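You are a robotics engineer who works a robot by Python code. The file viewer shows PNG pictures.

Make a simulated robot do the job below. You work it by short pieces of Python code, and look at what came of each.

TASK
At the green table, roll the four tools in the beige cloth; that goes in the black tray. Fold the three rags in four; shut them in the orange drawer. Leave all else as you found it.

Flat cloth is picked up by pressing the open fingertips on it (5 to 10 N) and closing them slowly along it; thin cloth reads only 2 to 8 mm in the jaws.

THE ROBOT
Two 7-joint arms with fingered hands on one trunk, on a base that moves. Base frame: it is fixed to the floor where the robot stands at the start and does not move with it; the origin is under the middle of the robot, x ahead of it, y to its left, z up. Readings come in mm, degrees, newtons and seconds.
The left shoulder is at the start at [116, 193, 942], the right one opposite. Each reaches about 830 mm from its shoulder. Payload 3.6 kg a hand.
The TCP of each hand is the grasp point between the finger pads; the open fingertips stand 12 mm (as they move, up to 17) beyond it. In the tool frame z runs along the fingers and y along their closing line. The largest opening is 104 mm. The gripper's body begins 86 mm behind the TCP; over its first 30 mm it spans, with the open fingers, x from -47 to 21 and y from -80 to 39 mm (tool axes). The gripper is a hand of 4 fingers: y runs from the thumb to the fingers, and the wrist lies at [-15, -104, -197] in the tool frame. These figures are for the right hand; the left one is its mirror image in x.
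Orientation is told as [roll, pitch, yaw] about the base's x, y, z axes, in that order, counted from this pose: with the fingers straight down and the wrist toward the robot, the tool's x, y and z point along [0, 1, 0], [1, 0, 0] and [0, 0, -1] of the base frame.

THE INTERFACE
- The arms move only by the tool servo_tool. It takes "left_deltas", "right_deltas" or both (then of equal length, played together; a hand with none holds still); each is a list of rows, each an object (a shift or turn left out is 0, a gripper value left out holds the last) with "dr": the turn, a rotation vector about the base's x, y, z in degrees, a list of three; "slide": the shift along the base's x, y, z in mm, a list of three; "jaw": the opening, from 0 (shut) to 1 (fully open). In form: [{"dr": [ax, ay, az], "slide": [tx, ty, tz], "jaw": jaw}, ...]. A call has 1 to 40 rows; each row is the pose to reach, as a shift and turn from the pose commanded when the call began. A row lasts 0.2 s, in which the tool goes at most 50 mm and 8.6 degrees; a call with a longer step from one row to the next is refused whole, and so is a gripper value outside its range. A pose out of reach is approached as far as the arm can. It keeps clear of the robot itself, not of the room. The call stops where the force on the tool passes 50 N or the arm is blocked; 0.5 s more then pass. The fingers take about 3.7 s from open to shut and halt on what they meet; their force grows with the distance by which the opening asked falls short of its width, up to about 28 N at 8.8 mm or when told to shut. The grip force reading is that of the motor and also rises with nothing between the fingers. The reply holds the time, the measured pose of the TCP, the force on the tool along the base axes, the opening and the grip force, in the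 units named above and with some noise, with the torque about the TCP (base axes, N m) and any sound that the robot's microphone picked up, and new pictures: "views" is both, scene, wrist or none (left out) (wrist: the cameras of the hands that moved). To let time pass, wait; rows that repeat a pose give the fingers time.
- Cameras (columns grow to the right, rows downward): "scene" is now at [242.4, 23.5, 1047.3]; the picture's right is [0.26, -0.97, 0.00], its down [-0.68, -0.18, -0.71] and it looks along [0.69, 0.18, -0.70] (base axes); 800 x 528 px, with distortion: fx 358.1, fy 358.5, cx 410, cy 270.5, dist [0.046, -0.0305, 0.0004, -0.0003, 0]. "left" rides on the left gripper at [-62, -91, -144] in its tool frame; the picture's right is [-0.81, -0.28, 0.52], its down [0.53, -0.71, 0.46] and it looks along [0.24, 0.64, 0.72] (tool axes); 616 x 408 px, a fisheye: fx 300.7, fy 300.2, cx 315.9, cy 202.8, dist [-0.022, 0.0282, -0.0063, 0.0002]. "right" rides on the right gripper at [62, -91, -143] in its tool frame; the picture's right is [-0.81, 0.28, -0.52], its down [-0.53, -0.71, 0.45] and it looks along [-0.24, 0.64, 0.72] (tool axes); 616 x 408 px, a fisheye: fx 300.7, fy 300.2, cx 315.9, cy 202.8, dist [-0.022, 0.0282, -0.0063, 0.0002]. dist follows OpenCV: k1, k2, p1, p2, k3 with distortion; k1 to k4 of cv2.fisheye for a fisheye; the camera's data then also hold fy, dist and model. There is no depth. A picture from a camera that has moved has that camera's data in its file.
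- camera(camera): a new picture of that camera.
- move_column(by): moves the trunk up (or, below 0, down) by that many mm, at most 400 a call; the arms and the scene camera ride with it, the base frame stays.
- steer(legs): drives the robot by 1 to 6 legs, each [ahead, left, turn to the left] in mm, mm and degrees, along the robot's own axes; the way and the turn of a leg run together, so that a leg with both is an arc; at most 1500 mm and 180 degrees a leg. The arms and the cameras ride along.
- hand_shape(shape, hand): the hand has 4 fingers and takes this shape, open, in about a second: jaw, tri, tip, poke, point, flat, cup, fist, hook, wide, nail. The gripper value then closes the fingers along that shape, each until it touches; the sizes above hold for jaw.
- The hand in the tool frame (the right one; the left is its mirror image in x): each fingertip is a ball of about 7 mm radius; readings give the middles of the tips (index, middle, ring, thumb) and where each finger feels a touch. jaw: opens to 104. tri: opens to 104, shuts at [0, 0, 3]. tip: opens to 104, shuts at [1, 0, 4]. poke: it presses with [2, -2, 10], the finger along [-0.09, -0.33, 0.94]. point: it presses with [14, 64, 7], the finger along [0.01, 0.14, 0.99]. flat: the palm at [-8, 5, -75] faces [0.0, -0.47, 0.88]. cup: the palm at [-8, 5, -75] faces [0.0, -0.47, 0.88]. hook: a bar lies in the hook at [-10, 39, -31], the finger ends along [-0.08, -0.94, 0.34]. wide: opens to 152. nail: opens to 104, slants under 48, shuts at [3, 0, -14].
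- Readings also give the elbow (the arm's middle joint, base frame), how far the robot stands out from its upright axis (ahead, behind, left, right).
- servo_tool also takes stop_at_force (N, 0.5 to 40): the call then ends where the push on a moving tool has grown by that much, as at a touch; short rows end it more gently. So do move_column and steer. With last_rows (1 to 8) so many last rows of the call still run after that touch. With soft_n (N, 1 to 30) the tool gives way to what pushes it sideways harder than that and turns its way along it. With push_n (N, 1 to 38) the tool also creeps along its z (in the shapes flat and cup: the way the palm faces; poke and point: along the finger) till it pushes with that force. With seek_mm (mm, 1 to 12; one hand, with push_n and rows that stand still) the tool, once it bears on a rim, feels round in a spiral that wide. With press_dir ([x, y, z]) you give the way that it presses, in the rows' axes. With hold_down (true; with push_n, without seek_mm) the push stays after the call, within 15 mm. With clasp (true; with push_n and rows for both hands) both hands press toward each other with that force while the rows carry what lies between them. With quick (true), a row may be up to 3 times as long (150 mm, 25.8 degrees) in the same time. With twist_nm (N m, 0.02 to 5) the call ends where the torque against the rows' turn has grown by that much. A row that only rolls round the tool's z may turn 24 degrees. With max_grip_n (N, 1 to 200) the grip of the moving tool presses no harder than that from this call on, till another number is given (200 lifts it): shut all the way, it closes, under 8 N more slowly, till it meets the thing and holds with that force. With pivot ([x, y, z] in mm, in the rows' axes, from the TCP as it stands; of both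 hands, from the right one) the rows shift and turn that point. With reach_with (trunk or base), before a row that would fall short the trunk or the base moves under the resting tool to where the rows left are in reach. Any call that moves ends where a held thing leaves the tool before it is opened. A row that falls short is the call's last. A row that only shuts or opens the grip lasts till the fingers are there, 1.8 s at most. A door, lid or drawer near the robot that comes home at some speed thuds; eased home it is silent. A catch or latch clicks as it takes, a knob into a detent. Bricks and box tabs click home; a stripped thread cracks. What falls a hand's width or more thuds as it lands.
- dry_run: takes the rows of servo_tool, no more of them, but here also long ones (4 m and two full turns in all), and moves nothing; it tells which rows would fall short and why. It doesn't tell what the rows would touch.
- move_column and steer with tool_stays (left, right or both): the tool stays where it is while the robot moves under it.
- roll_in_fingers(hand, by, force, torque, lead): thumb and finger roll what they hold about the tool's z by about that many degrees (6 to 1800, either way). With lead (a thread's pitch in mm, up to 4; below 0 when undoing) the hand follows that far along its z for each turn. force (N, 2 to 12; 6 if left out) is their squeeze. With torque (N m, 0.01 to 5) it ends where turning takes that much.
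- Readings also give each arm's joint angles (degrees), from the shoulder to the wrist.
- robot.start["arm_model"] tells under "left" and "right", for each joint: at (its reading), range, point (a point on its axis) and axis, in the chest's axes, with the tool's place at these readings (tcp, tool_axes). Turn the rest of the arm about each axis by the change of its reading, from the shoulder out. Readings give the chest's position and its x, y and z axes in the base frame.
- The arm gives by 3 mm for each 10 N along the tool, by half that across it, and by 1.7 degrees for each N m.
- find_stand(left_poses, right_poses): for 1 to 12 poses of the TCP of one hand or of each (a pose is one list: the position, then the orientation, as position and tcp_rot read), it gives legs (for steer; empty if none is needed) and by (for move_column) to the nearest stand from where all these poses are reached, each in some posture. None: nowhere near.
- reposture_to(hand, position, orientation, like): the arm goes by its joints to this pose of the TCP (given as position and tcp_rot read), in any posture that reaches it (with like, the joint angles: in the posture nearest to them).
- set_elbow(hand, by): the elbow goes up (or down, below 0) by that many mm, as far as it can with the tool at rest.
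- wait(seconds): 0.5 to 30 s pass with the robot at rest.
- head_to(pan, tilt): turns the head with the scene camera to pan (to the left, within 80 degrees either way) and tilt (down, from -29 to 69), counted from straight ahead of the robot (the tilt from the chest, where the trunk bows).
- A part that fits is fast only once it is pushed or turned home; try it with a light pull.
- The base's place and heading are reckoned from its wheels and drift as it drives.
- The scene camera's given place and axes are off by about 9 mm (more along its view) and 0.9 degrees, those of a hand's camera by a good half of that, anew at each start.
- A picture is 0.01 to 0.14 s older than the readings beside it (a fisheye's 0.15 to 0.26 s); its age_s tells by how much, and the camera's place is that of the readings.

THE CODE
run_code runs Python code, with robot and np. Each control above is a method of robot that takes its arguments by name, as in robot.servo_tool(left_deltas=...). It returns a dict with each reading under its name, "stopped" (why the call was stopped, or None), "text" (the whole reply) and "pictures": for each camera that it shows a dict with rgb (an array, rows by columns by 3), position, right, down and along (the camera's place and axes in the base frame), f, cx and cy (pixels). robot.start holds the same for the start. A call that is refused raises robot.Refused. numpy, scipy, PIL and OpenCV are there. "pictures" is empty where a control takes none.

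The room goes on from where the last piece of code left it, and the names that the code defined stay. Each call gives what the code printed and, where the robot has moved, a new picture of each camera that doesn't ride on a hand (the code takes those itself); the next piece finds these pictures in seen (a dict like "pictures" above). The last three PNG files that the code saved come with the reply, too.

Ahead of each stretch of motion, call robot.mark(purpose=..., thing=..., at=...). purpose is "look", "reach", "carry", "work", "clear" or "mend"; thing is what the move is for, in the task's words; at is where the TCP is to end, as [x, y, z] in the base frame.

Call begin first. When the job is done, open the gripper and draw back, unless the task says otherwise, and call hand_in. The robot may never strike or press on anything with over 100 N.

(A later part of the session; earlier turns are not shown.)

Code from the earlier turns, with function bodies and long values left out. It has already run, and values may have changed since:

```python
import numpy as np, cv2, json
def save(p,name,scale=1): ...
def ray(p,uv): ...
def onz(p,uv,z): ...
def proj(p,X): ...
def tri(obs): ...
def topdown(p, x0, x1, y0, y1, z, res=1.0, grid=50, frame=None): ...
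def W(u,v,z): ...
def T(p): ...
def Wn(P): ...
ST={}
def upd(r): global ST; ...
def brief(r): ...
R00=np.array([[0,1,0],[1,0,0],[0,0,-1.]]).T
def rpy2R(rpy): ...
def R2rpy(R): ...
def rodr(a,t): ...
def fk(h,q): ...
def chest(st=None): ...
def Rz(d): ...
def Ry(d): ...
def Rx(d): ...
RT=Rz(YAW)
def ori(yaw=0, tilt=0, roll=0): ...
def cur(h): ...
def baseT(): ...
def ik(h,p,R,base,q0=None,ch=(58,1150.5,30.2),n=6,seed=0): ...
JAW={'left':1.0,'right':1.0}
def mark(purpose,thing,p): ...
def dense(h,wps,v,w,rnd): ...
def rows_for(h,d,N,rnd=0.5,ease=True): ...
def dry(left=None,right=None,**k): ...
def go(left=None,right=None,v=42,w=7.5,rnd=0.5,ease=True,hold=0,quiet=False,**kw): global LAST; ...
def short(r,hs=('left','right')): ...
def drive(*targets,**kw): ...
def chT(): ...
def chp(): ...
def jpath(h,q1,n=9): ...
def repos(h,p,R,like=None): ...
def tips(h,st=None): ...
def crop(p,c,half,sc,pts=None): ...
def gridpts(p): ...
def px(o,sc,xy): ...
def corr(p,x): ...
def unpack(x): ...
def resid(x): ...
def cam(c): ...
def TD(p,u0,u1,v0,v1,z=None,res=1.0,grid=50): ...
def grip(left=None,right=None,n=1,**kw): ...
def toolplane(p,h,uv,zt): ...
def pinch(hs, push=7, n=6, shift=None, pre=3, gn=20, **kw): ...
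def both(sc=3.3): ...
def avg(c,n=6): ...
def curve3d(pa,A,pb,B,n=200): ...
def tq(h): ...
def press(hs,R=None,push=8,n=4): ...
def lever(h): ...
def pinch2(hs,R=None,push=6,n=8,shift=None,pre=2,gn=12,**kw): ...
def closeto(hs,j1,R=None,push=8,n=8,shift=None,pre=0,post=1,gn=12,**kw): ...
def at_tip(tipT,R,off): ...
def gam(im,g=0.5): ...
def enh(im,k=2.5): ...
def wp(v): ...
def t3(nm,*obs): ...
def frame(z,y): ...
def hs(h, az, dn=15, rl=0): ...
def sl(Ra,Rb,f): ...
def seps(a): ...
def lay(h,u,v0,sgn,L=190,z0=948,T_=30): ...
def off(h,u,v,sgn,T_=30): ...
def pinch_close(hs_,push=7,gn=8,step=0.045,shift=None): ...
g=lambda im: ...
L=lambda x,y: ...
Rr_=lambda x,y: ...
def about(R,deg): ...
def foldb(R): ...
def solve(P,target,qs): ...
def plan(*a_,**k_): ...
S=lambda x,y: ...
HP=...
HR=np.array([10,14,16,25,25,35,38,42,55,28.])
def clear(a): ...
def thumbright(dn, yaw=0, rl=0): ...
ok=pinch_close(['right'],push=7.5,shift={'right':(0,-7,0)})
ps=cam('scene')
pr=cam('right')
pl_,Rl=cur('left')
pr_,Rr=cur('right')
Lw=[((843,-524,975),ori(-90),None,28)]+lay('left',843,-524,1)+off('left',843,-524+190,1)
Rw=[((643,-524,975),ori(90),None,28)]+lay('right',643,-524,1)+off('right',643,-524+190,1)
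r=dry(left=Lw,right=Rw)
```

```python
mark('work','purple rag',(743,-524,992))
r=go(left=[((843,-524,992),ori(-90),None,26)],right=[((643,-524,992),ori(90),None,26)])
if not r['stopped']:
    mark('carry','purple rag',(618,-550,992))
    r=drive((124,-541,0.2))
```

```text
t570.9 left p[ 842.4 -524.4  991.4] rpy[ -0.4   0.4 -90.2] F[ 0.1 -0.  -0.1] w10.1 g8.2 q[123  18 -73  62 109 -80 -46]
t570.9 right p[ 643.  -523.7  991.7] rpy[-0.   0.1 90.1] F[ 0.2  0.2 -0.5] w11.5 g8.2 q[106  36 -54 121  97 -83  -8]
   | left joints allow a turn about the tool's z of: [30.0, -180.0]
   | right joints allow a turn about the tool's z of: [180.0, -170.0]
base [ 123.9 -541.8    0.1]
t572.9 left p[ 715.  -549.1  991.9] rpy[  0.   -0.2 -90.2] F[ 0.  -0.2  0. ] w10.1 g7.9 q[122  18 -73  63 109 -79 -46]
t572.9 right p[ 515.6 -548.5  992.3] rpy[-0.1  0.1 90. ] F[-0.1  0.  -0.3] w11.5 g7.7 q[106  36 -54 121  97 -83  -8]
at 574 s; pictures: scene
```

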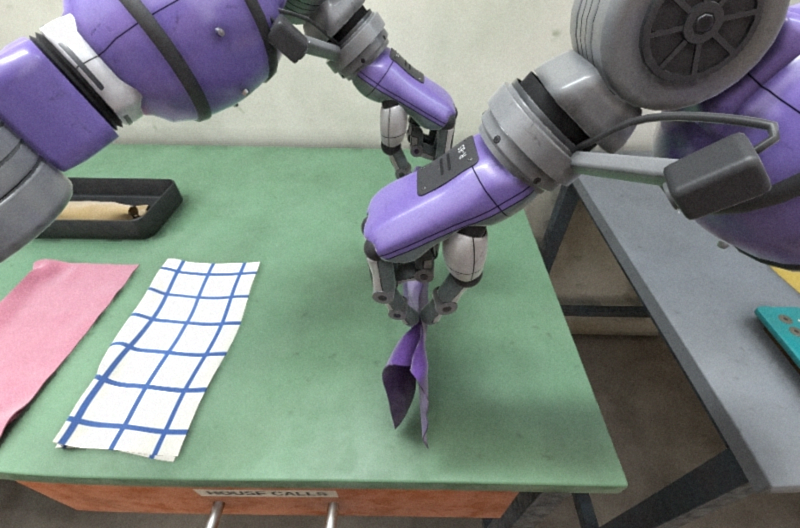

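```python
ps=cam('scene');pl=cam('left');pr=cam('right')
save(TD(ps,420,820,-760,-100,res=0.7),'td.png',1)
save(np.hstack([g(pl['rgb']),g(pr['rgb'])]),'lr.png',1.2)
im,o=crop(ps,(410,380),90,5);save(im,'c.png',1)
```

```text
Traceback (most recent call last):
  File "code193", line 4, in <module>
    im,o=crop(ps,(410,380),90,5);save(im,'c.png',1)
         ~~~~^^^^^^^^^^^^^^^^^^^
  File "code13", line 6, in crop
    x0=int(max(0,c[0]-half[0]));y0=int(max(0,c[1]-half[1]))
                      ~~~~^^^
TypeError: 'int' object is not subscriptable
at 574 s; pictures: td.png, lr.png
```

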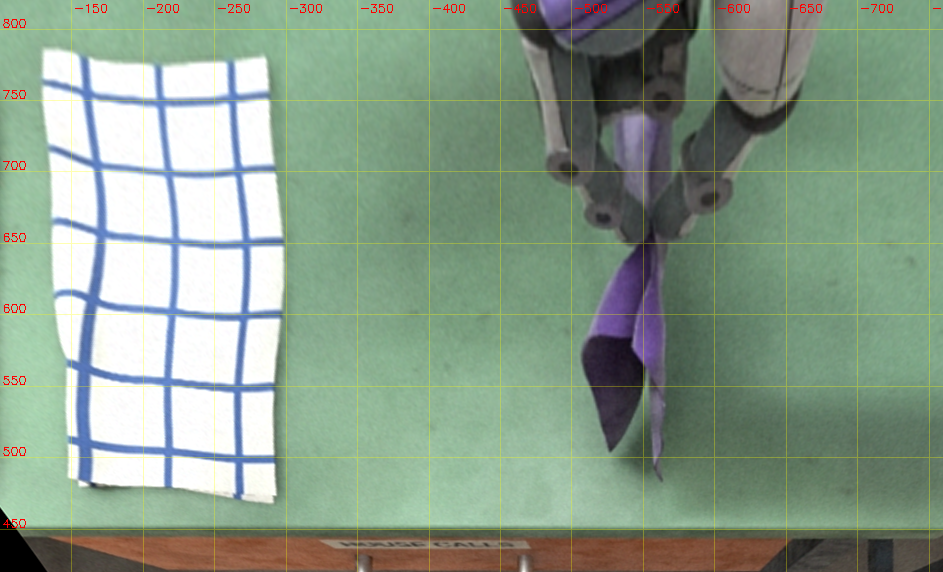

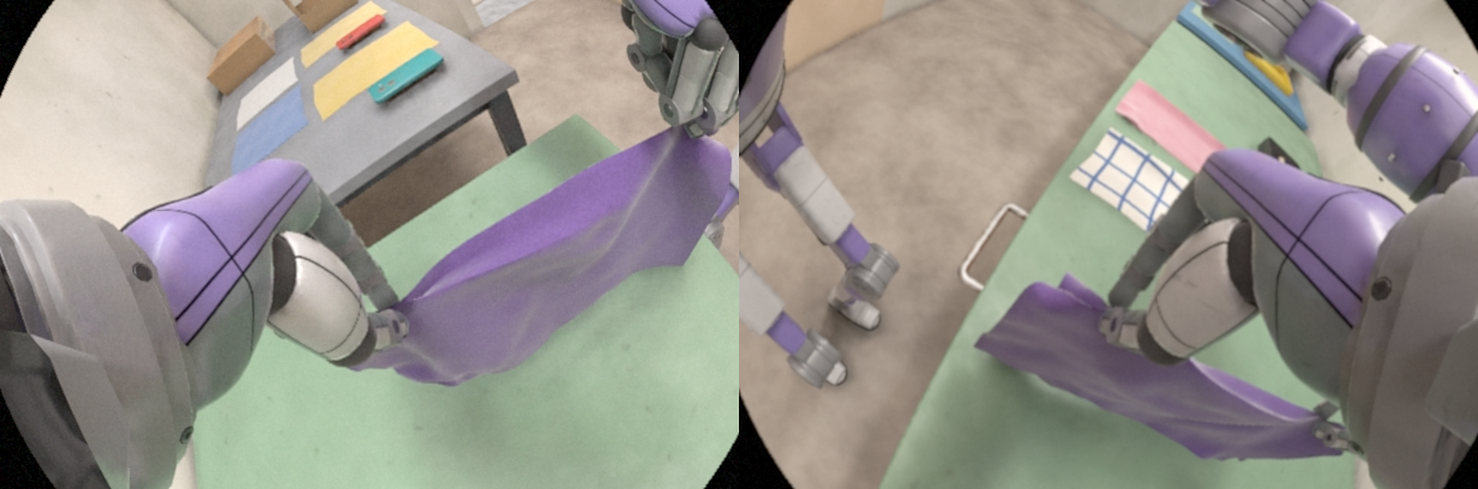

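```python
mark('work','purple rag',(615,-358,826))
r=go(left=lay('left',715,-548,1,z0=950),right=lay('right',515,-548,1,z0=950))
```

```text
t577.4 left p[ 715.2 -358.7  825.9] rpy[  0.1 -29.8 -90.1] F[-0.5  1.3 -0.9] w7.6 g8.4 q[ 93  35 -55  43 129 -86 -95]
t577.4 right p[ 514.8 -358.   825.3] rpy[ 0.3 29.8 90. ] F[ 0.5 -0.2 -1.4] w11.2 g7.8 q[109 -12 -87  77  77 -86  -2]
   | left joints allow a turn about the tool's z of: [10.0, -60.0]
   | right joints allow a turn about the tool's z of: [70.0, -40.0]
at 577 s; pictures: scene
```

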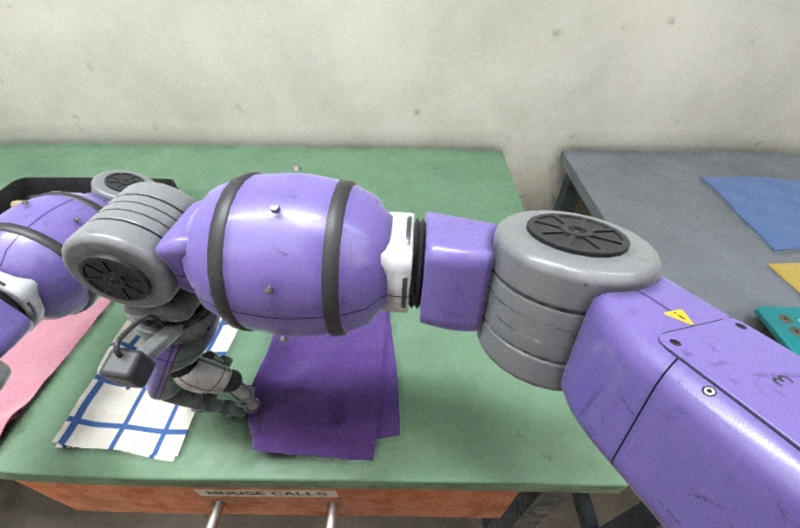

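```python
print(ori(0,0,15).round(2))
```

```text
[[ 0.    1.    0.  ]
 [ 0.97  0.    0.26]
 [ 0.26  0.   -0.97]]
at 577 s; pictures: none, as the robot has not moved
```

```python
def clr(pl,Rl,pr,Rr):
    A=np.array(pl)+(HP*[-1,1,1])@Rl.T;B=np.array(pr)+HP@Rr.T
    return (np.linalg.norm(A[:,None]-B[None],axis=2)-HR[:,None]-HR[None]).min()
print(HP.round(0).tolist(),HR)
for s in (90,100,110,120):
    print(s,[(r_,round(clr((0,s/2,0),ori(0,0,-r_),(0,-s/2,0),ori(0,0,r_)))) for r_ in (0,10,15,20,25,30)])
print(chp())
for ah in (640,680,720):
  for z in (813,990):
    for rl in (15,22):
        q,e,m,el=ik('right',(ah,-55,z),ori(0,0,rl),(0,0,0),ch=chp(),n=4)
        print(ah,z,rl,q.round(0),round(e,1),round(m),el.round(0))
```

```text
[[0.0, 0.0, 0.0], [0.0, 38.0, -30.0], [0.0, -40.0, -35.0], [-12.0, 50.0, -65.0], [-10.0, -45.0, -75.0], [-12.0, 20.0, -100.0], [-15.0, -30.0, -130.0], [-15.0, -70.0, -165.0], [-15.0, -104.0, -197.0], [66.0, -104.0, -158.0]] [10. 14. 16. 25. 25. 35. 38. 42. 55. 28.]
90 [(0, -28), (10, -41), (15, -12), (20, 18), (25, 48), (30, 70)]
100 [(0, -24), (10, -31), (15, -2), (20, 28), (25, 58), (30, 80)]
110 [(0, -34), (10, -21), (15, 8), (20, 38), (25, 68), (30, 90)]
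120 [(0, -44), (10, -11), (15, 18), (20, 48), (25, 78), (30, 100)]
(62.41899515100907, 1117.6, 32.249016591182674)
640 813 15 [ 97.  31. -72.  87.  45. -61.  63.] 0.0 54 [ 337. -331.  995.]
640 813 22 [ 92.  33. -67.  88.  47. -56.  61.] 0.0 56 [ 324. -341.  980.]
640 990 15 [121.  33. -76.  90.  65. -72.  62.] 0.0 43 [ 357. -338. 1108.]
640 990 22 [117.  35. -71.  91.  66. -68.  63.] 0.0 47 [ 349. -351. 1091.]
680 813 15 [ 98.  26. -69.  75.  48. -58.  54.] 0.0 49 [ 351. -303.  996.]
680 813 22 [ 94.  27. -65.  75.  51. -53.  52.] 0.0 50 [ 341. -312.  983.]
680 990 15 [119.  27. -72.  77.  64. -71.  54.] 0.0 44 [ 370. -310. 1101.]
680 990 22 [114.  29. -65.  78.  64. -69.  54.] 0.0 46 [ 364. -320. 1079.]
720 813 15 [101.  19. -68.  59.  52. -54.  45.] 0.0 42 [ 366. -268. 1005.]
720 813 22 [ 98.  21. -65.  59.  57. -50.  42.] 0.0 44 [ 360. -278.  996.]
720 990 15 [120.  20. -70.  62.  65. -69.  45.] 0.0 43 [ 382. -275. 1104.]
720 990 22 [115.  22. -62.  63.  65. -67.  44.] 0.0 45 [ 378. -285. 1083.]
at 577 s; pictures: none, as the robot has not moved
```

```python
for lat in (110,200):
 for tilt in (10,30,50):
  for ah in (460,330,200):
    q,e,m,el=ik('left',(ah,lat,715),ori(0,tilt),(0,0,0),ch=chp(),n=4)
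    print(lat,tilt,ah,q.round(0),round(e,1),round(m),el.round(0))
print(ST['text'])
```

```text
110 10 460 [ 73.  46. -81. 124.   0. -78.  84.] 0.0 20 [236. 398. 930.]
110 10 330 [  71.   50. -101.  142.  -17.  -94.   96.] 0.0 2 [214. 411. 927.]
110 10 200 [-23.  29. -38. 144. -58. -55.  60.] 11.8 0 [-140.  327.  927.]
110 30 460 [ 75.  46. -99. 122. -31. -81. 102.] 0.0 22 [237. 396. 928.]
110 30 330 [  71.   45. -118.  134.  -47. -102.  106.] 0.1 10 [217. 394. 910.]
110 30 200 [-19.  39. -49. 134.  89.  59. -87.] 0.0 10 [-108.  371.  930.]
110 50 460 [  79.   39. -118.  111.  -53.  -96.  119.] 0.0 19 [261. 367. 920.]
110 50 330 [-20. -11.  -6. 120. -14.  19.   1.] 0.1 12 [-144.  129.  897.]
110 50 200 [-24.  29. -40. 117.  52.  59. -56.] 0.0 27 [-142.  326.  930.]
200 10 460 [ 48.  57. -51. 126.   3. -63.  69.] 0.0 18 [148. 442. 930.]
200 10 330 [  6.  56. -28. 143. -16. -64.  67.] 0.1 1 [ 21. 445. 930.]
200 10 200 [  41.   72. -107.  144.  -58.  -83.  109.] 18.8 0 [ 89. 481. 986.]
200 30 460 [ 43.  59. -61. 124. -36. -59.  94.] 0.0 20 [127. 447. 930.]
200 30 330 [ -7.  51. -28. 136. -58. -50.  89.] 0.0 8 [-32. 426. 930.]
200 30 200 [-14.  63. -53. 135.  94.  72. -69.] 0.0 9 [-26. 460. 983.]
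200 50 460 [ 56.  57. -89. 113. -66. -74. 121.] 0.0 31 [160. 437. 928.]
200 50 330 [ 17.  58. -65. 121.  92.  74. -61.] 0.0 23 [ 42. 445. 924.]
200 50 200 [-22.  49. -41. 118.  64.  71. -51.] 0.0 26 [-88. 414. 961.]
Traceback (most recent call last):
  File "code197", line 6, in <module>
    print(ST['text'])
          ~~^^^^^^^^
KeyError: 'text'
at 577 s; pictures: none, as the robot has not moved
```

```python
Lw=off('left',715,-358,1)+[((690,-335,925),ori(-50,5),0.5),((640,-330,940),ori(0,10),0.5)]
Rw=off('right',515,-358,1)+[((515,-440,930),ori(65,0),0.5),((570,-600,940),ori(25,0,10),0.5),((630,-670,940),ori(0,0,20),0.5)]
a=plan(Lw,Rw);print(clear(a));r=dry(left=Lw,right=Rw)
```

```text
[ 96.  96.  96.  96.  96.  96.  96. 100. 100. 102. 109. 117. 123. 137. 160. 190. 222. 217. 214. 212. 213.]
rows 21 every row is in reach
left fingertips at the last pose, as now bent (base frame): [[723.0, -82.0, 938.0], [701.0, -81.0, 997.0], [692.0, -66.0, 1004.0], [709.0, -86.0, 937.0]]
right fingertips at the last pose, as now bent (base frame): [[830.0, -402.0, 939.0], [833.0, -433.0, 993.0], [838.0, -451.0, 994.0], [817.0, -409.0, 940.0]]
at 577 s; pictures: scene
```

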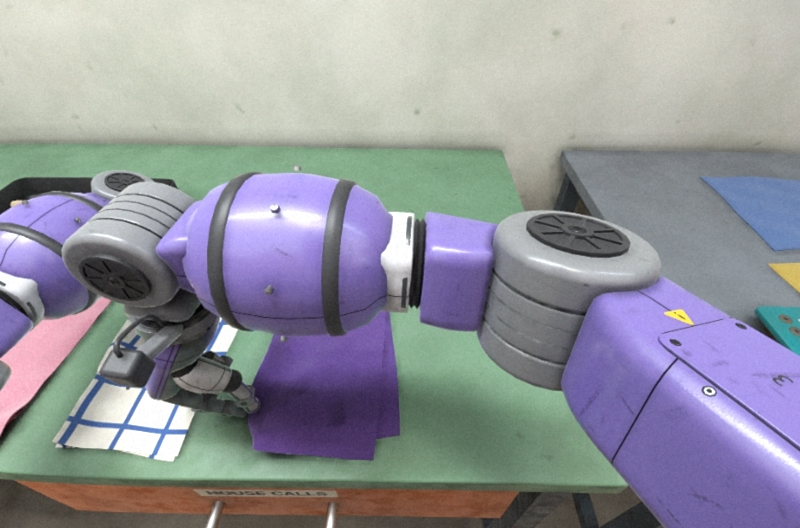

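```python
prA=pr;psA=ps
mark('clear','purple rag',(630,-500,940))
r=go(left=Lw,right=Rw)
ps=cam('scene');pl=cam('left');pr=cam('right')
save(TD(ps,420,820,-660,-100,res=0.6),'td.png',1)
save(np.hstack([g(pl['rgb']),g(pr['rgb'])]),'lr.png',1.2)
```

```text
t582.1 left p[ 639.6 -329.7  939.4] rpy[ -0.3 -10.3   0.3] F[ 0.3 -0.3  0.4] w50.8 g0.0 q[108  67 -72 131  46 -76  67]
t582.1 right p[ 630.7 -670.5  940.9] rpy[19.7  0.   0.2] F[-0.2 -0.2  0.1] w50.0 g0.0 q[108  61 -71 126  62 -68  73]
   | left joints allow a turn about the tool's z of: [230.0, -100.0]
   | right joints allow a turn about the tool's z of: [150.0, -220.0]
at 582 s; pictures: scene, td.png, lr.png
```

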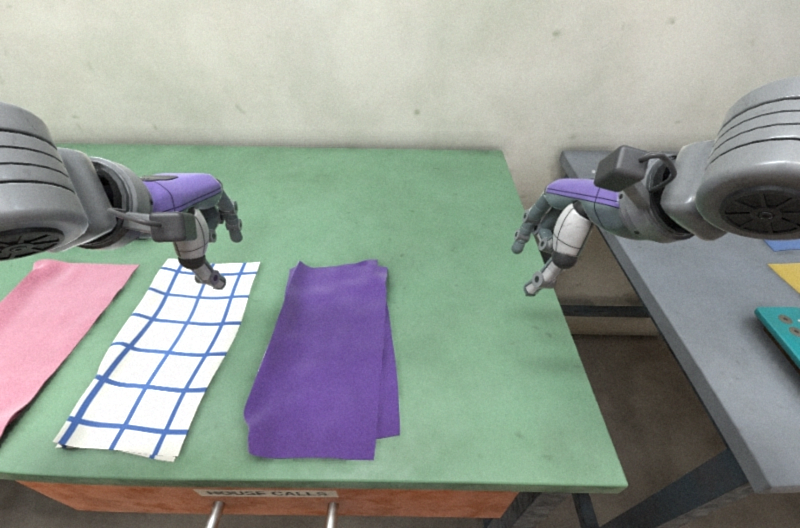

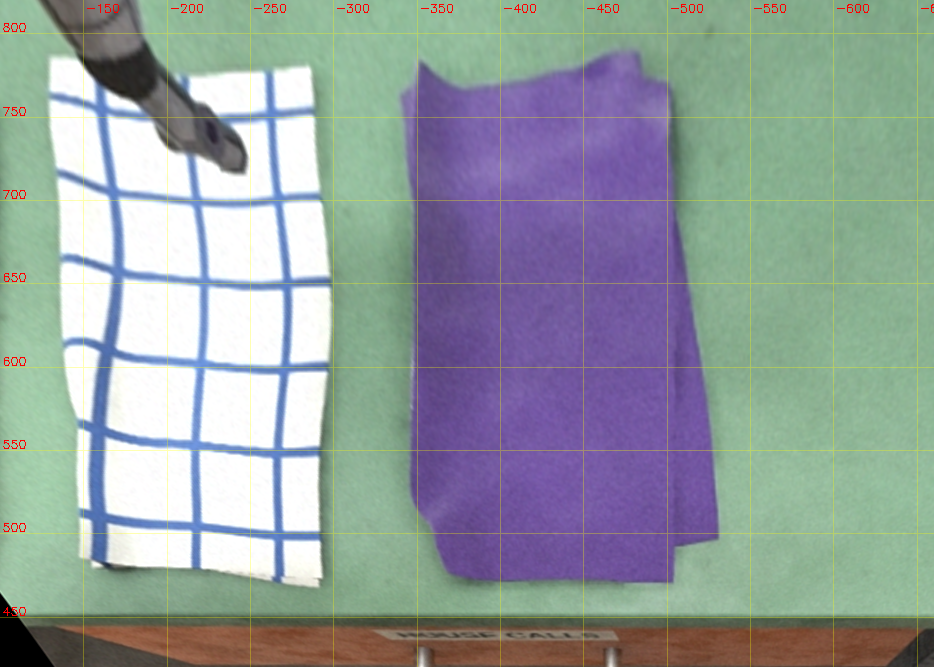

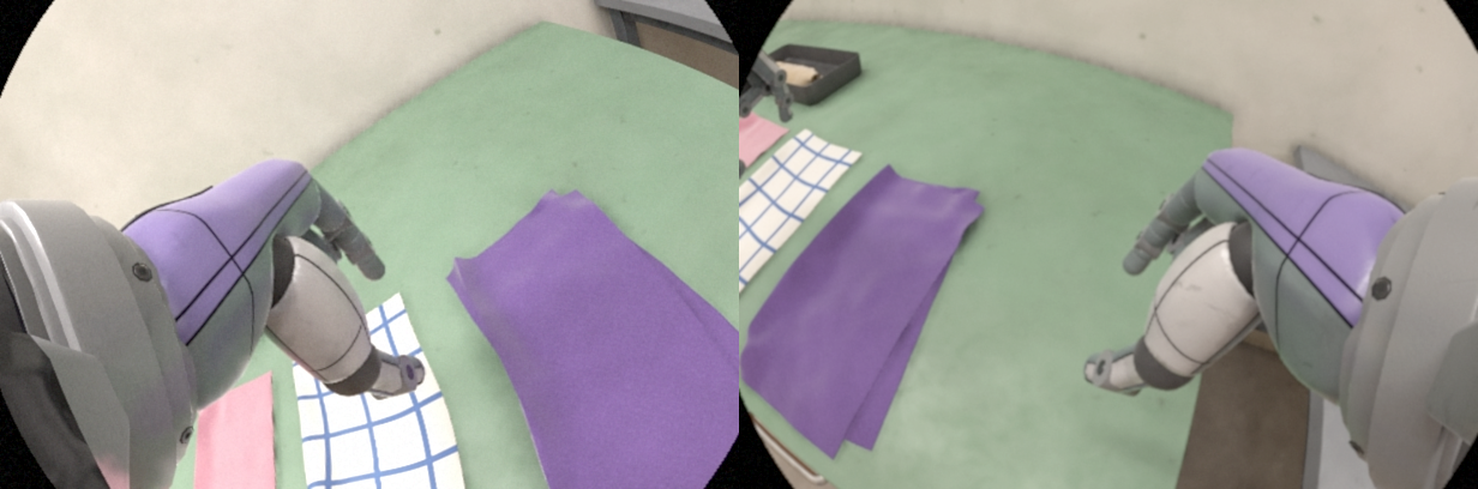

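```python
b=baseT()
import re
def drq(**k):
    a=plan(k.get('left'),k.get('right')); r=robot.dry_run(**a); t=r['text']
    return len(list(a.values())[0]), t.split('fingertips at')[0][:420]
for lat in (130,240):
  for tilt in (25,45,65):
    w=[((b[0]+500,b[1]+lat,800),ori(0,tilt),None),((b[0]+530,b[1]+lat,715),ori(0,tilt),None),((b[0]+210,b[1]+lat,715),ori(0,tilt),None,30)]
    print(lat,tilt,drq(left=w))
```

```text
130 25 (18, "left hand would fall short: row 18 (row 18: the arm would meet the robot's body; short by 10.0 mm and 0.0 degrees; the last pose is in reach with the trunk moved by 50.0 mm; with reach_with the robot looks for a place from which the rows are in reach)\nleft ")
130 45 (19, 'every row is in reach\nleft ')
130 65 (22, 'every row is in reach\nleft ')
240 25 (18, 'every row is in reach\nleft ')
240 45 (19, 'every row is in reach\nleft ')
240 65 (22, 'every row is in reach\nleft ')
at 582 s; pictures: scene
```

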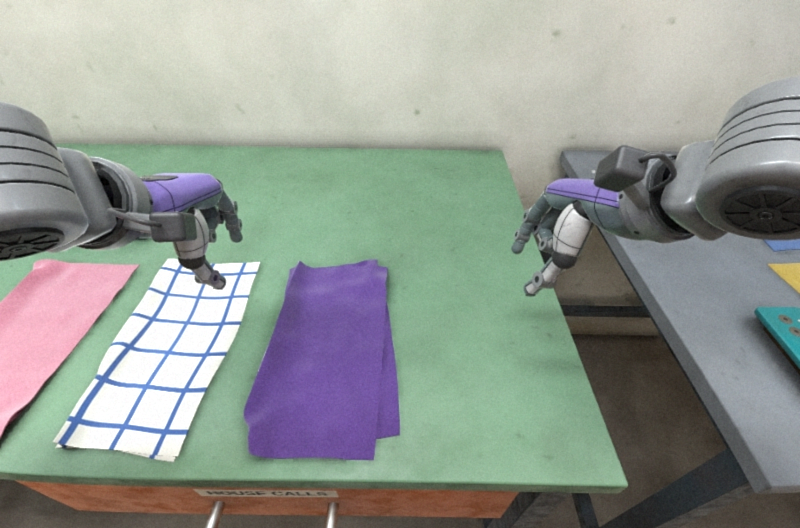

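```python
def pair(wps,vc,s=110,rl=20):
    # wps: (u,z,tilt,jaw[,speed])
    L=[((w[0],vc+s/2,w[1]),Ry(-w[2])@Rx(-rl)@R00,w[3])+tuple(w[4:]) for w in wps]
    R=[((w[0],vc-s/2,w[1]),Ry(-w[2])@Rx(rl)@R00,w[3])+tuple(w[4:]) for w in wps]
    return L,R
for bu in (-100,-130):
    d=b[0]-bu
    L,R=pair([(600+d,900,0,None),(622+d,813,0,None),(622+d,990,0,None),(420+d,990,0,None),(420+d,830,3,None),(340+d,770,12,None),(255+d,705,30,None)],b[1])
    print(bu,drq(left=L,right=R),clear(plan(L,R)).min())
```

```text
-100 (27, 'every row is in reach\nleft ') 38.0
-130 (28, 'every row is in reach\nleft ') 38.0
at 582 s; pictures: scene
```

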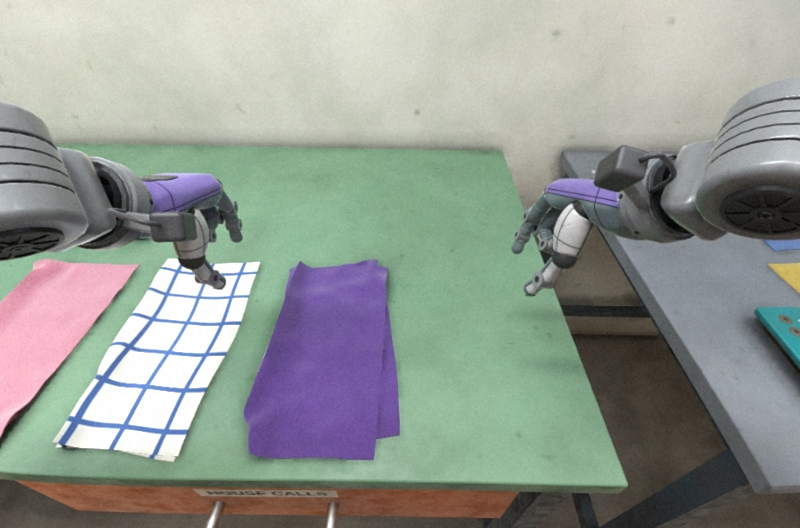

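```python
mark('reach','orange drawer',(391,-228,940))
r=drive((-125,-440,0))
ps=avg('scene',3);pl=avg('left',3);pr=avg('right',3)
save(np.hstack([g(pl['rgb']),g(pr['rgb'])]),'lr.png',1.2)
```

```text
base [-124.9 -438.     0. ]
t584.3 left p[ 392.9 -229.   939.8] rpy[ -0.2 -10.3  -0. ] F[0.2 0.  0.2] w50.8 g0.0 q[108  67 -72 131  46 -76  66]
t584.3 right p[ 381.5 -569.6  940.9] rpy[19.7 -0.1  0. ] F[ 0.3 -0.   0.4] w50.0 g0.1 q[108  61 -71 126  62 -68  74]
at 584 s; pictures: scene, lr.png
```

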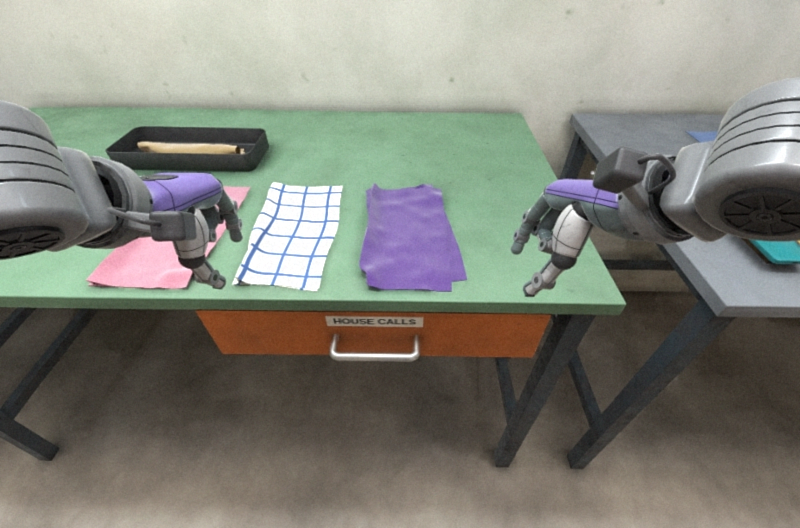

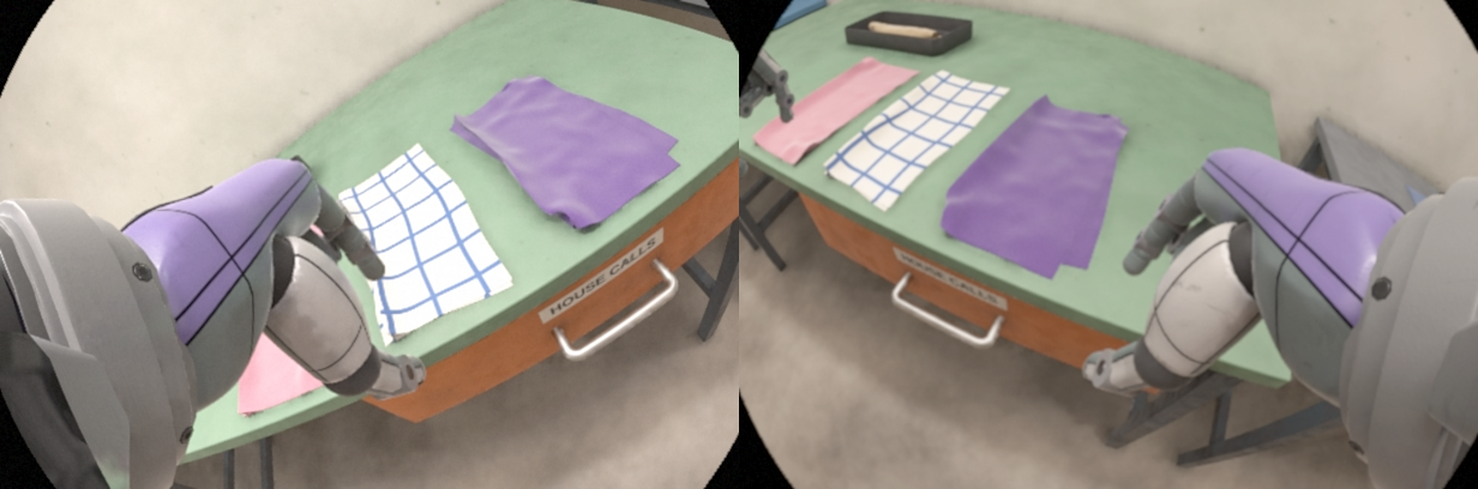

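```python
a1,o1=crop(ps,(375,335),(70,40),6);a2,o2=crop(pl,(515,255),(70,60),6);a3,o3=crop(pr,(175,255),(70,60),6)
save(a1,'a1.png',1);save(a2,'a2.png',1);save(a3,'a3.png',1);print(o1,o2,o3)
```

```text
(305, 295) (445, 195) (105, 195)
at 584 s; pictures: a1.png, a2.png, a3.png
```

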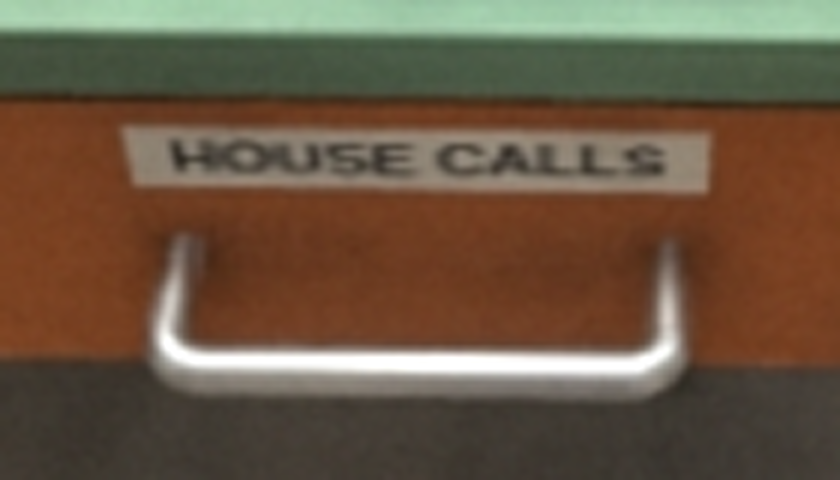

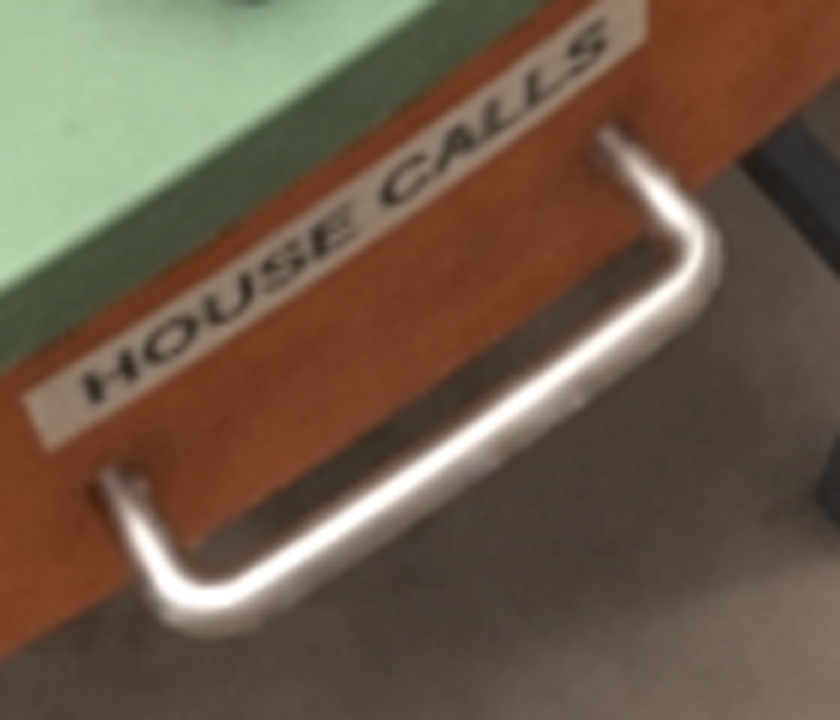

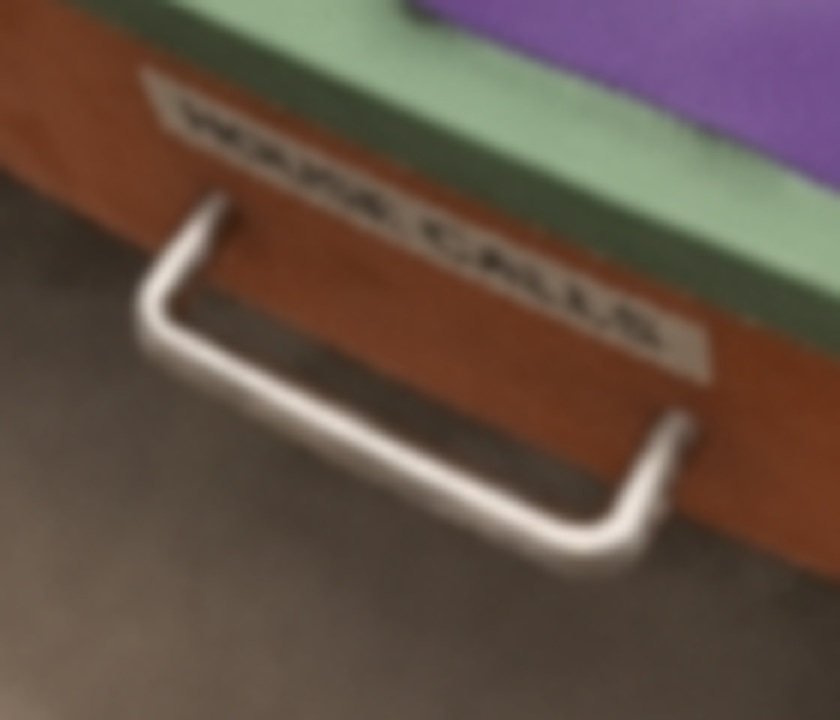

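```python
O=lambda a,b_,c:[(p_,px(o_,6,x)) for p_,o_,x in zip((ps,pl,pr),(o1,o2,o3),(a,b_,c)) if x is not None]
t3('label TL',*O((120,125),(20,397),(137,62)))
t3('label BL',*O((135,186),(46,452),(168,130)))
t3('label BR',*O((708,192),(647,38),(712,387)))
t3('post L',*O((188,245),(120,482),(218,208)))
t3('post R',*O((670,248),(612,140),(682,425)))
t3('corner L',*O((178,362),(200,605),(156,325)))
t3('corner R',*O((660,368),(700,265),(605,545)))
t3('drawer BL',(ps,np.array([221.5,353])),(pl,np.array([417/1.2,422/1.2])))
def onu(p,uv,u):
    a=T(onz(p,uv,700));b_=T(onz(p,uv,800));f=(u-a[0])/(b_[0]-a[0]);return (a+f*(b_-a)).round(1)
```

```text
label TL [ 450.1 -302.9  760.7] [0.6, 0.4, 0.4]
label BL [ 450.6 -302.9  732.8] [0.5, 0.4, 0.8]
label BR [ 448.6 -462.6  735.6] [0.2, 0.1, 0.3]
post L [ 447.1 -314.7  709.6] [0.9, 0.6, 0.4]
post R [ 448.6 -452.7  707.6] [1.1, 0.9, 0.4]
corner L [ 413.2 -316.4  704.2] [0.6, 1.0, 1.0]
corner R [ 412.6 -449.6  704.5] [0.3, 0.8, 1.0]
drawer BL [ 448.3 -104.4  654.7] [1.4, 1.4]
at 584 s; pictures: none, as the robot has not moved
```

```python
def plane(p,o,a,b_):
    d=ray(p,np.array([px(o,6,a),px(o,6,b_)]));n=np.cross(d[0],d[1]);n/=np.linalg.norm(n);return RT.T@n,T(p['position'])
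P=[plane(ps,o1,(230,371),(610,377)),plane(pl,o2,(290,572),(650,316)),plane(pr,o3,(200,366),(540,532))]
for v_ in (-340,-383,-430):
    A=np.array([[n[0],n[2]] for n,c in P]);y=np.array([n@c-n[1]*v_ for n,c in P]);s_=np.linalg.lstsq(A,y,rcond=None)[0];print(v_,s_.round(1),(A@s_-y).round(1))
for tilt,yw in ((45,0),(60,0),(75,0),(60,-15)):
    R_=ori(yw,tilt);z_=R_[:,2];G=np.array([408,-368,706])+6*z_
    w=[(G-70*z_+[0,0,20],R_,None),(G,R_,None,20),(G-[330,0,0],R_,None,30)]
    print(tilt,yw,drq(left=w))
```

```text
-340 [406.9 709.8] [-0.1  0.5 -0.4]
-383 [408.3 707. ] [-0.   0.2 -0.2]
-430 [409.8 703.8] [-0.  0. -0.]
45 0 (22, 'every row is in reach\nleft ')
60 0 (23, 'every row is in reach\nleft ')
75 0 (25, "left hand would fall short: row 23, 24, 25 (row 23: the arm would meet the robot's body; short by 4.0 mm and 0.0 degrees; no clear posture reaches the last pose from here; it does with the base -71.0 mm ahead and 71.0 to the left; it does with the tool turned by [-5.0, 14.0, 0.0] degrees about the base axes; with reach_with the robot looks for a place from which the rows are in reach)\nleft ")
60 -15 (23, 'every row is in reach\nleft ')
at 584 s; pictures: scene
```

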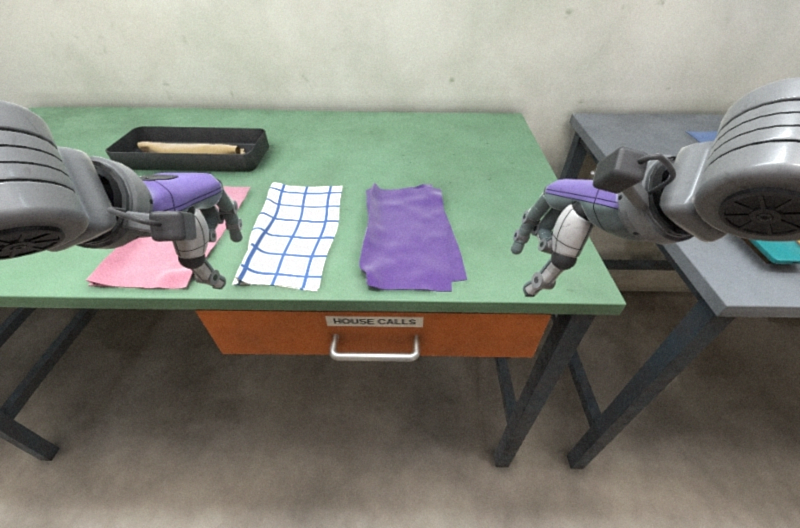

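```python
R55=ori(0,55);z55=R55[:,2];G=np.array([408,-368,707])+4*z55
mark('reach','orange drawer handle',G)
r=upd(robot.hand_shape(shape='jaw',hand='left'));JAW['left']=1.0
r=go(left=[((345,-315,830),ori(0,38),0.68,30),(G-55*z55,R55,0.42,22)])
pl=cam('left');pr=cam('right');ps=cam('scene')
def ov(p,pts,col=(255,0,0)):
    im=g(p['rgb']).copy()
    for uv in proj(p,np.array([W(*q) for q in pts])): cv2.circle(im,(int(round(uv[0])),int(round(uv[1]))),2,col,-1)
    return im
barp=[(408,v_,707) for v_ in range(-440,-325,15)]
save(np.hstack([ov(pl,barp),ov(pr,barp)]),'lr.png',1.3)
```

```text
t587.9 left p[ 366.  -368.6  736.2] rpy[ -0.2 -54.9   0.1] F[ 0.4 -0.1  1.2] w42.5 g0.0 q[ 68  35 -99 106 -60 -87 110]
   | left joints allow a turn about the tool's z of: [300.0, -160.0]
at 588 s; pictures: scene, lr.png
```

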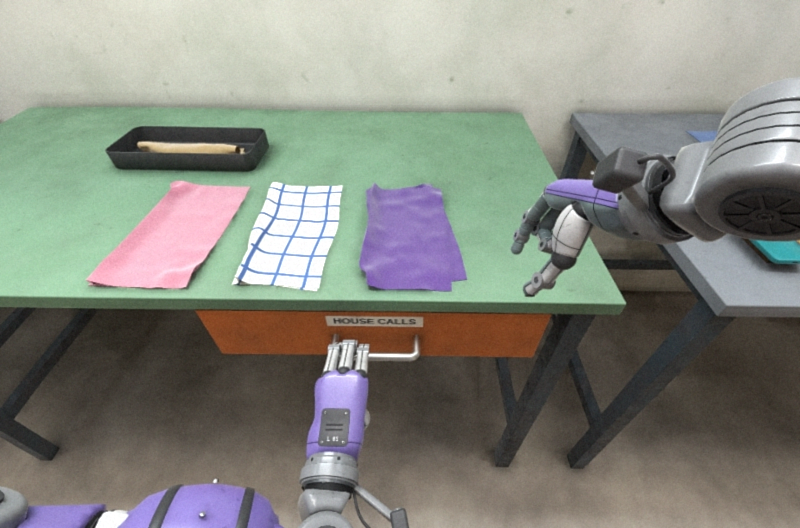

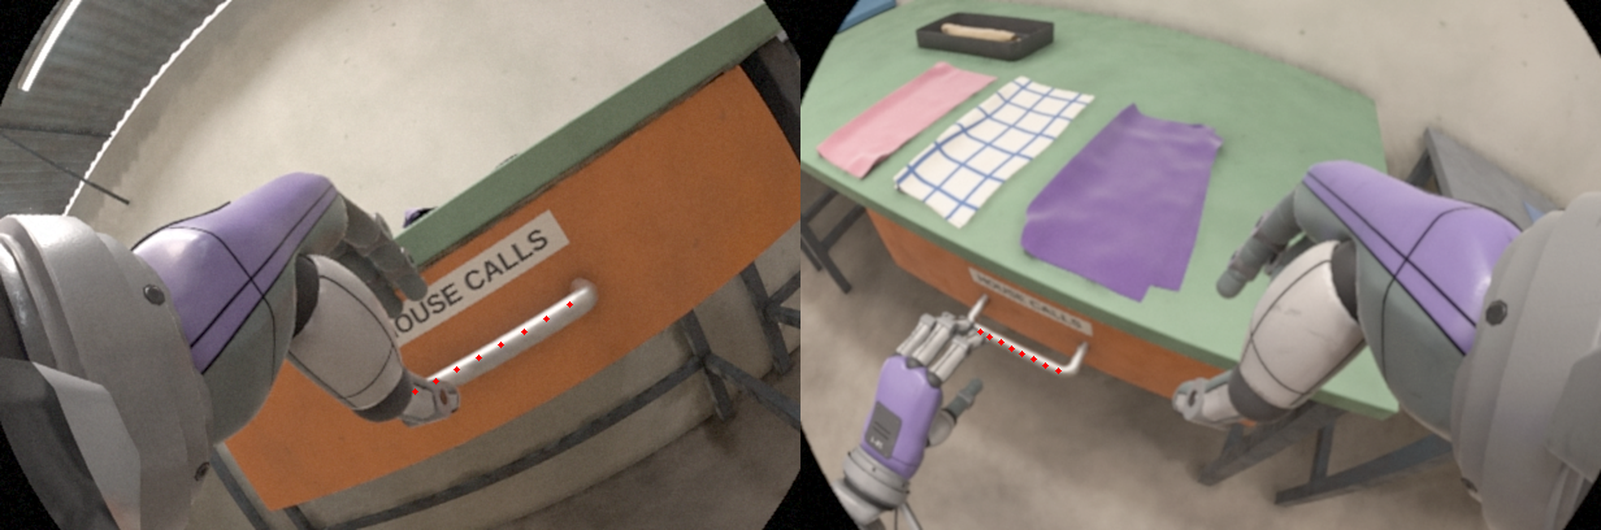

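```python
r=go(left=[(G,R55,None,14)])
if not r['stopped']:
    r=grip(left=0.0,n=2,max_grip_n=22)
    print(ST['left_fingertips'],ST.get('left_touch'))
```

```text
t589.4 left p[ 411.4 -367.9  705.1] rpy[ -0.1 -55.    0.1] F[ 0.5 -0.2  1.1] w42.8 g0.1 q[ 70  31 -98  93 -58 -81 117]
   | left joints allow a turn about the tool's z of: [310.0, -160.0]
t591.4 left p[ 412.6 -367.9  704. ] rpy[  0.2 -54.9  -0.3] F[ 3.2 -1.4  1.2] w4.7 g21.8 q[ 70  31 -98  93 -58 -81 117]
   | left_touch: [[-6.8, 4.5, 2.9], [10.4, 4.4, 1.8], [26.8, 5.4, 0.8], [-0.6, -8.1, 1.9]]
   | left joints allow a turn about the tool's z of: [310.0, -160.0]
[[-6.4, 9.0, 4.9], [12.2, 10.0, 3.0], [27.7, 10.2, 0.5], [-0.2, -12.9, 2.9]] [[-6.8, 4.5, 2.9], [10.4, 4.4, 1.8], [26.8, 5.4, 0.8], [-0.6, -8.1, 1.9]]
at 591 s; pictures: scene
```

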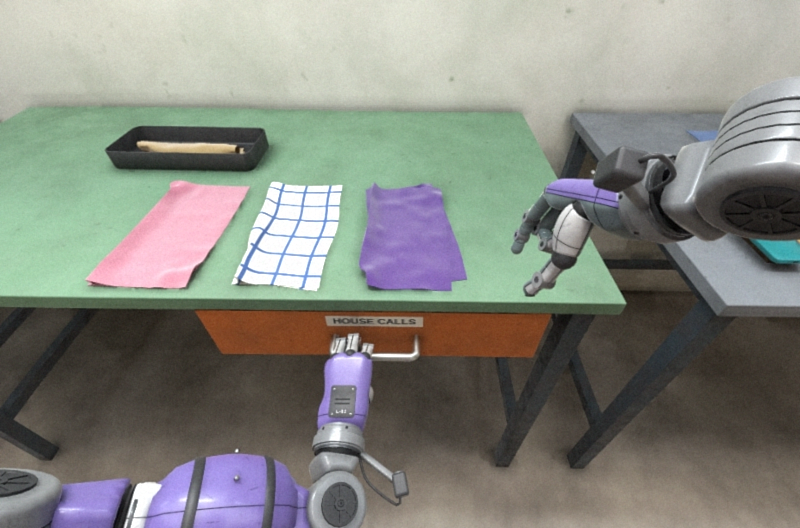

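```python
p0,R0c=cur('left')
mark('work','orange drawer',p0-[320,0,0])
ds=np.cumsum([2,4,7,10,13]+[16]*9+[13,10,7])
rows=[{'slide':[float(x) for x in RT@np.array([-d_,0,0])]} for d_ in ds];print(ds[-1])
r=upd(robot.servo_tool(left_deltas=rows,soft_n=6));short(r,['left']);print(ST['left_fingertips'],ST.get('left_touch'))
```

```text
210
t595.3 left p[ 203.2 -367.3  703.7] rpy[  0.6 -54.9  -0.6] F[ 4.3 -0.3  1.1] w4.3 g22.3 q[  49   35 -105  110  -81 -100  107]
   | left_touch: [[-7.3, 5.8, 3.1], [10.7, 5.1, 2.3], [27.1, 4.7, 1.7], [0.5, -8.2, 1.5]]
   | left joints allow a turn about the tool's z of: [260.0, -120.0]
[[-6.4, 9.0, 4.9], [10.7, 10.1, 4.1], [27.7, 10.2, 0.5], [-0.2, -12.9, 2.9]] [[-7.3, 5.8, 3.1], [10.7, 5.1, 2.3], [27.1, 4.7, 1.7], [0.5, -8.2, 1.5]]
at 595 s; pictures: scene
```

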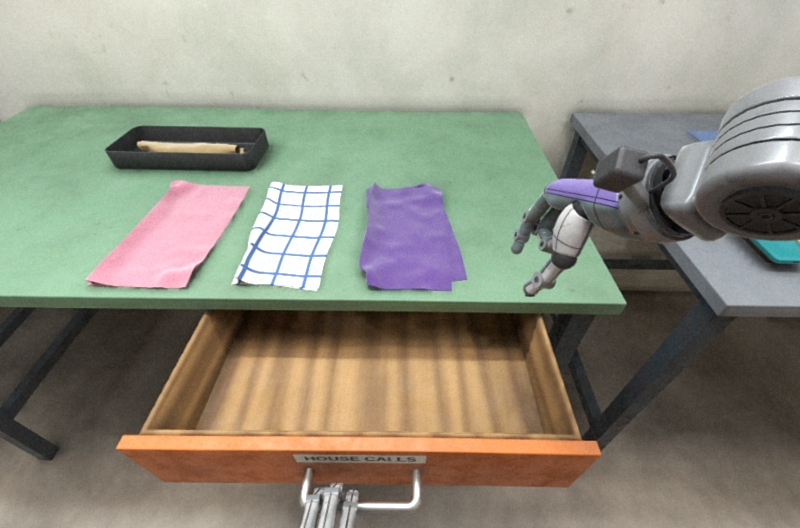

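```python
rows=[{'slide':[float(x) for x in RT@np.array([-d_,0,0])]} for d_ in np.arange(5,126,5)]
t=robot.dry_run(left_deltas=rows)['text'];print(t[:500])
if 'short' not in t:
    r=upd(robot.servo_tool(left_deltas=rows,soft_n=6,stop_at_force=10));short(r,['left']);print(ST['left_fingertips'],ST.get('left_touch'))
```

```text
every row is in reach
left fingertips at the last pose, as now bent (base frame): [[212.0, -321.0, 709.0], [205.0, -304.0, 711.0], [197.0, -289.0, 713.0], [196.0, -319.0, 692.0]]
t600.9 left p[  78.3 -367.   703.5] rpy[  0.5 -54.8  -0.5] F[ 3.7 -0.   1.1] w4.3 g21.7 q[  34   33 -110  108  -96 -110  104]
   | left_touch: [[-7.3, 5.3, 2.6], [10.3, 4.8, 2.3], [27.1, 5.0, 0.9], [-0.3, -8.5, 1.9]]
   | left joints allow a turn about the tool's z of: [110.0, -10.0]
[[-6.4, 9.0, 4.9], [10.7, 10.1, 4.1], [27.7, 10.2, 0.5], [-0.2, -12.9, 2.9]] [[-7.3, 5.3, 2.6], [10.3, 4.8, 2.3], [27.1, 5.0, 0.9], [-0.3, -8.5, 1.9]]
at 601 s; pictures: scene
```

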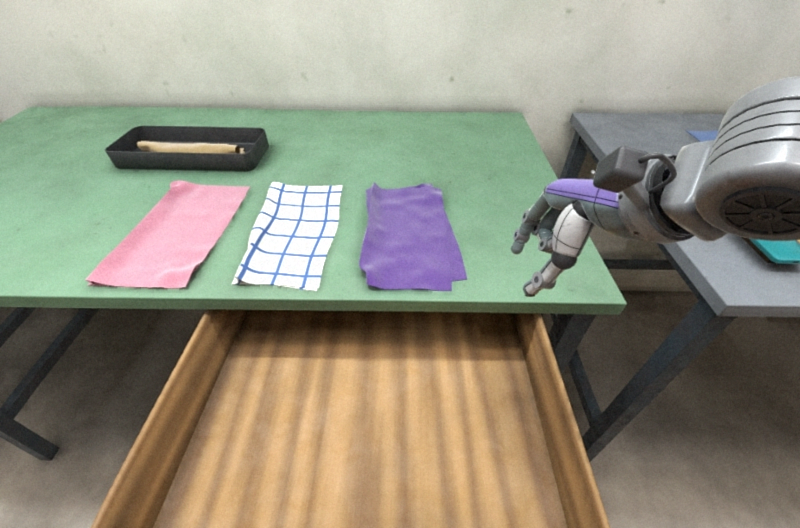

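```python
ps=avg('scene',3);pr=avg('right',3)
save(TD(ps,430,830,-580,120,res=0.6),'td.png',1)
save(TD(pr,430,830,-580,-100,res=0.6),'td2.png',1)
save(g(pr['rgb']),'r.png',1.6)
```

```text
at 601 s; pictures: td.png, td2.png, r.png
```

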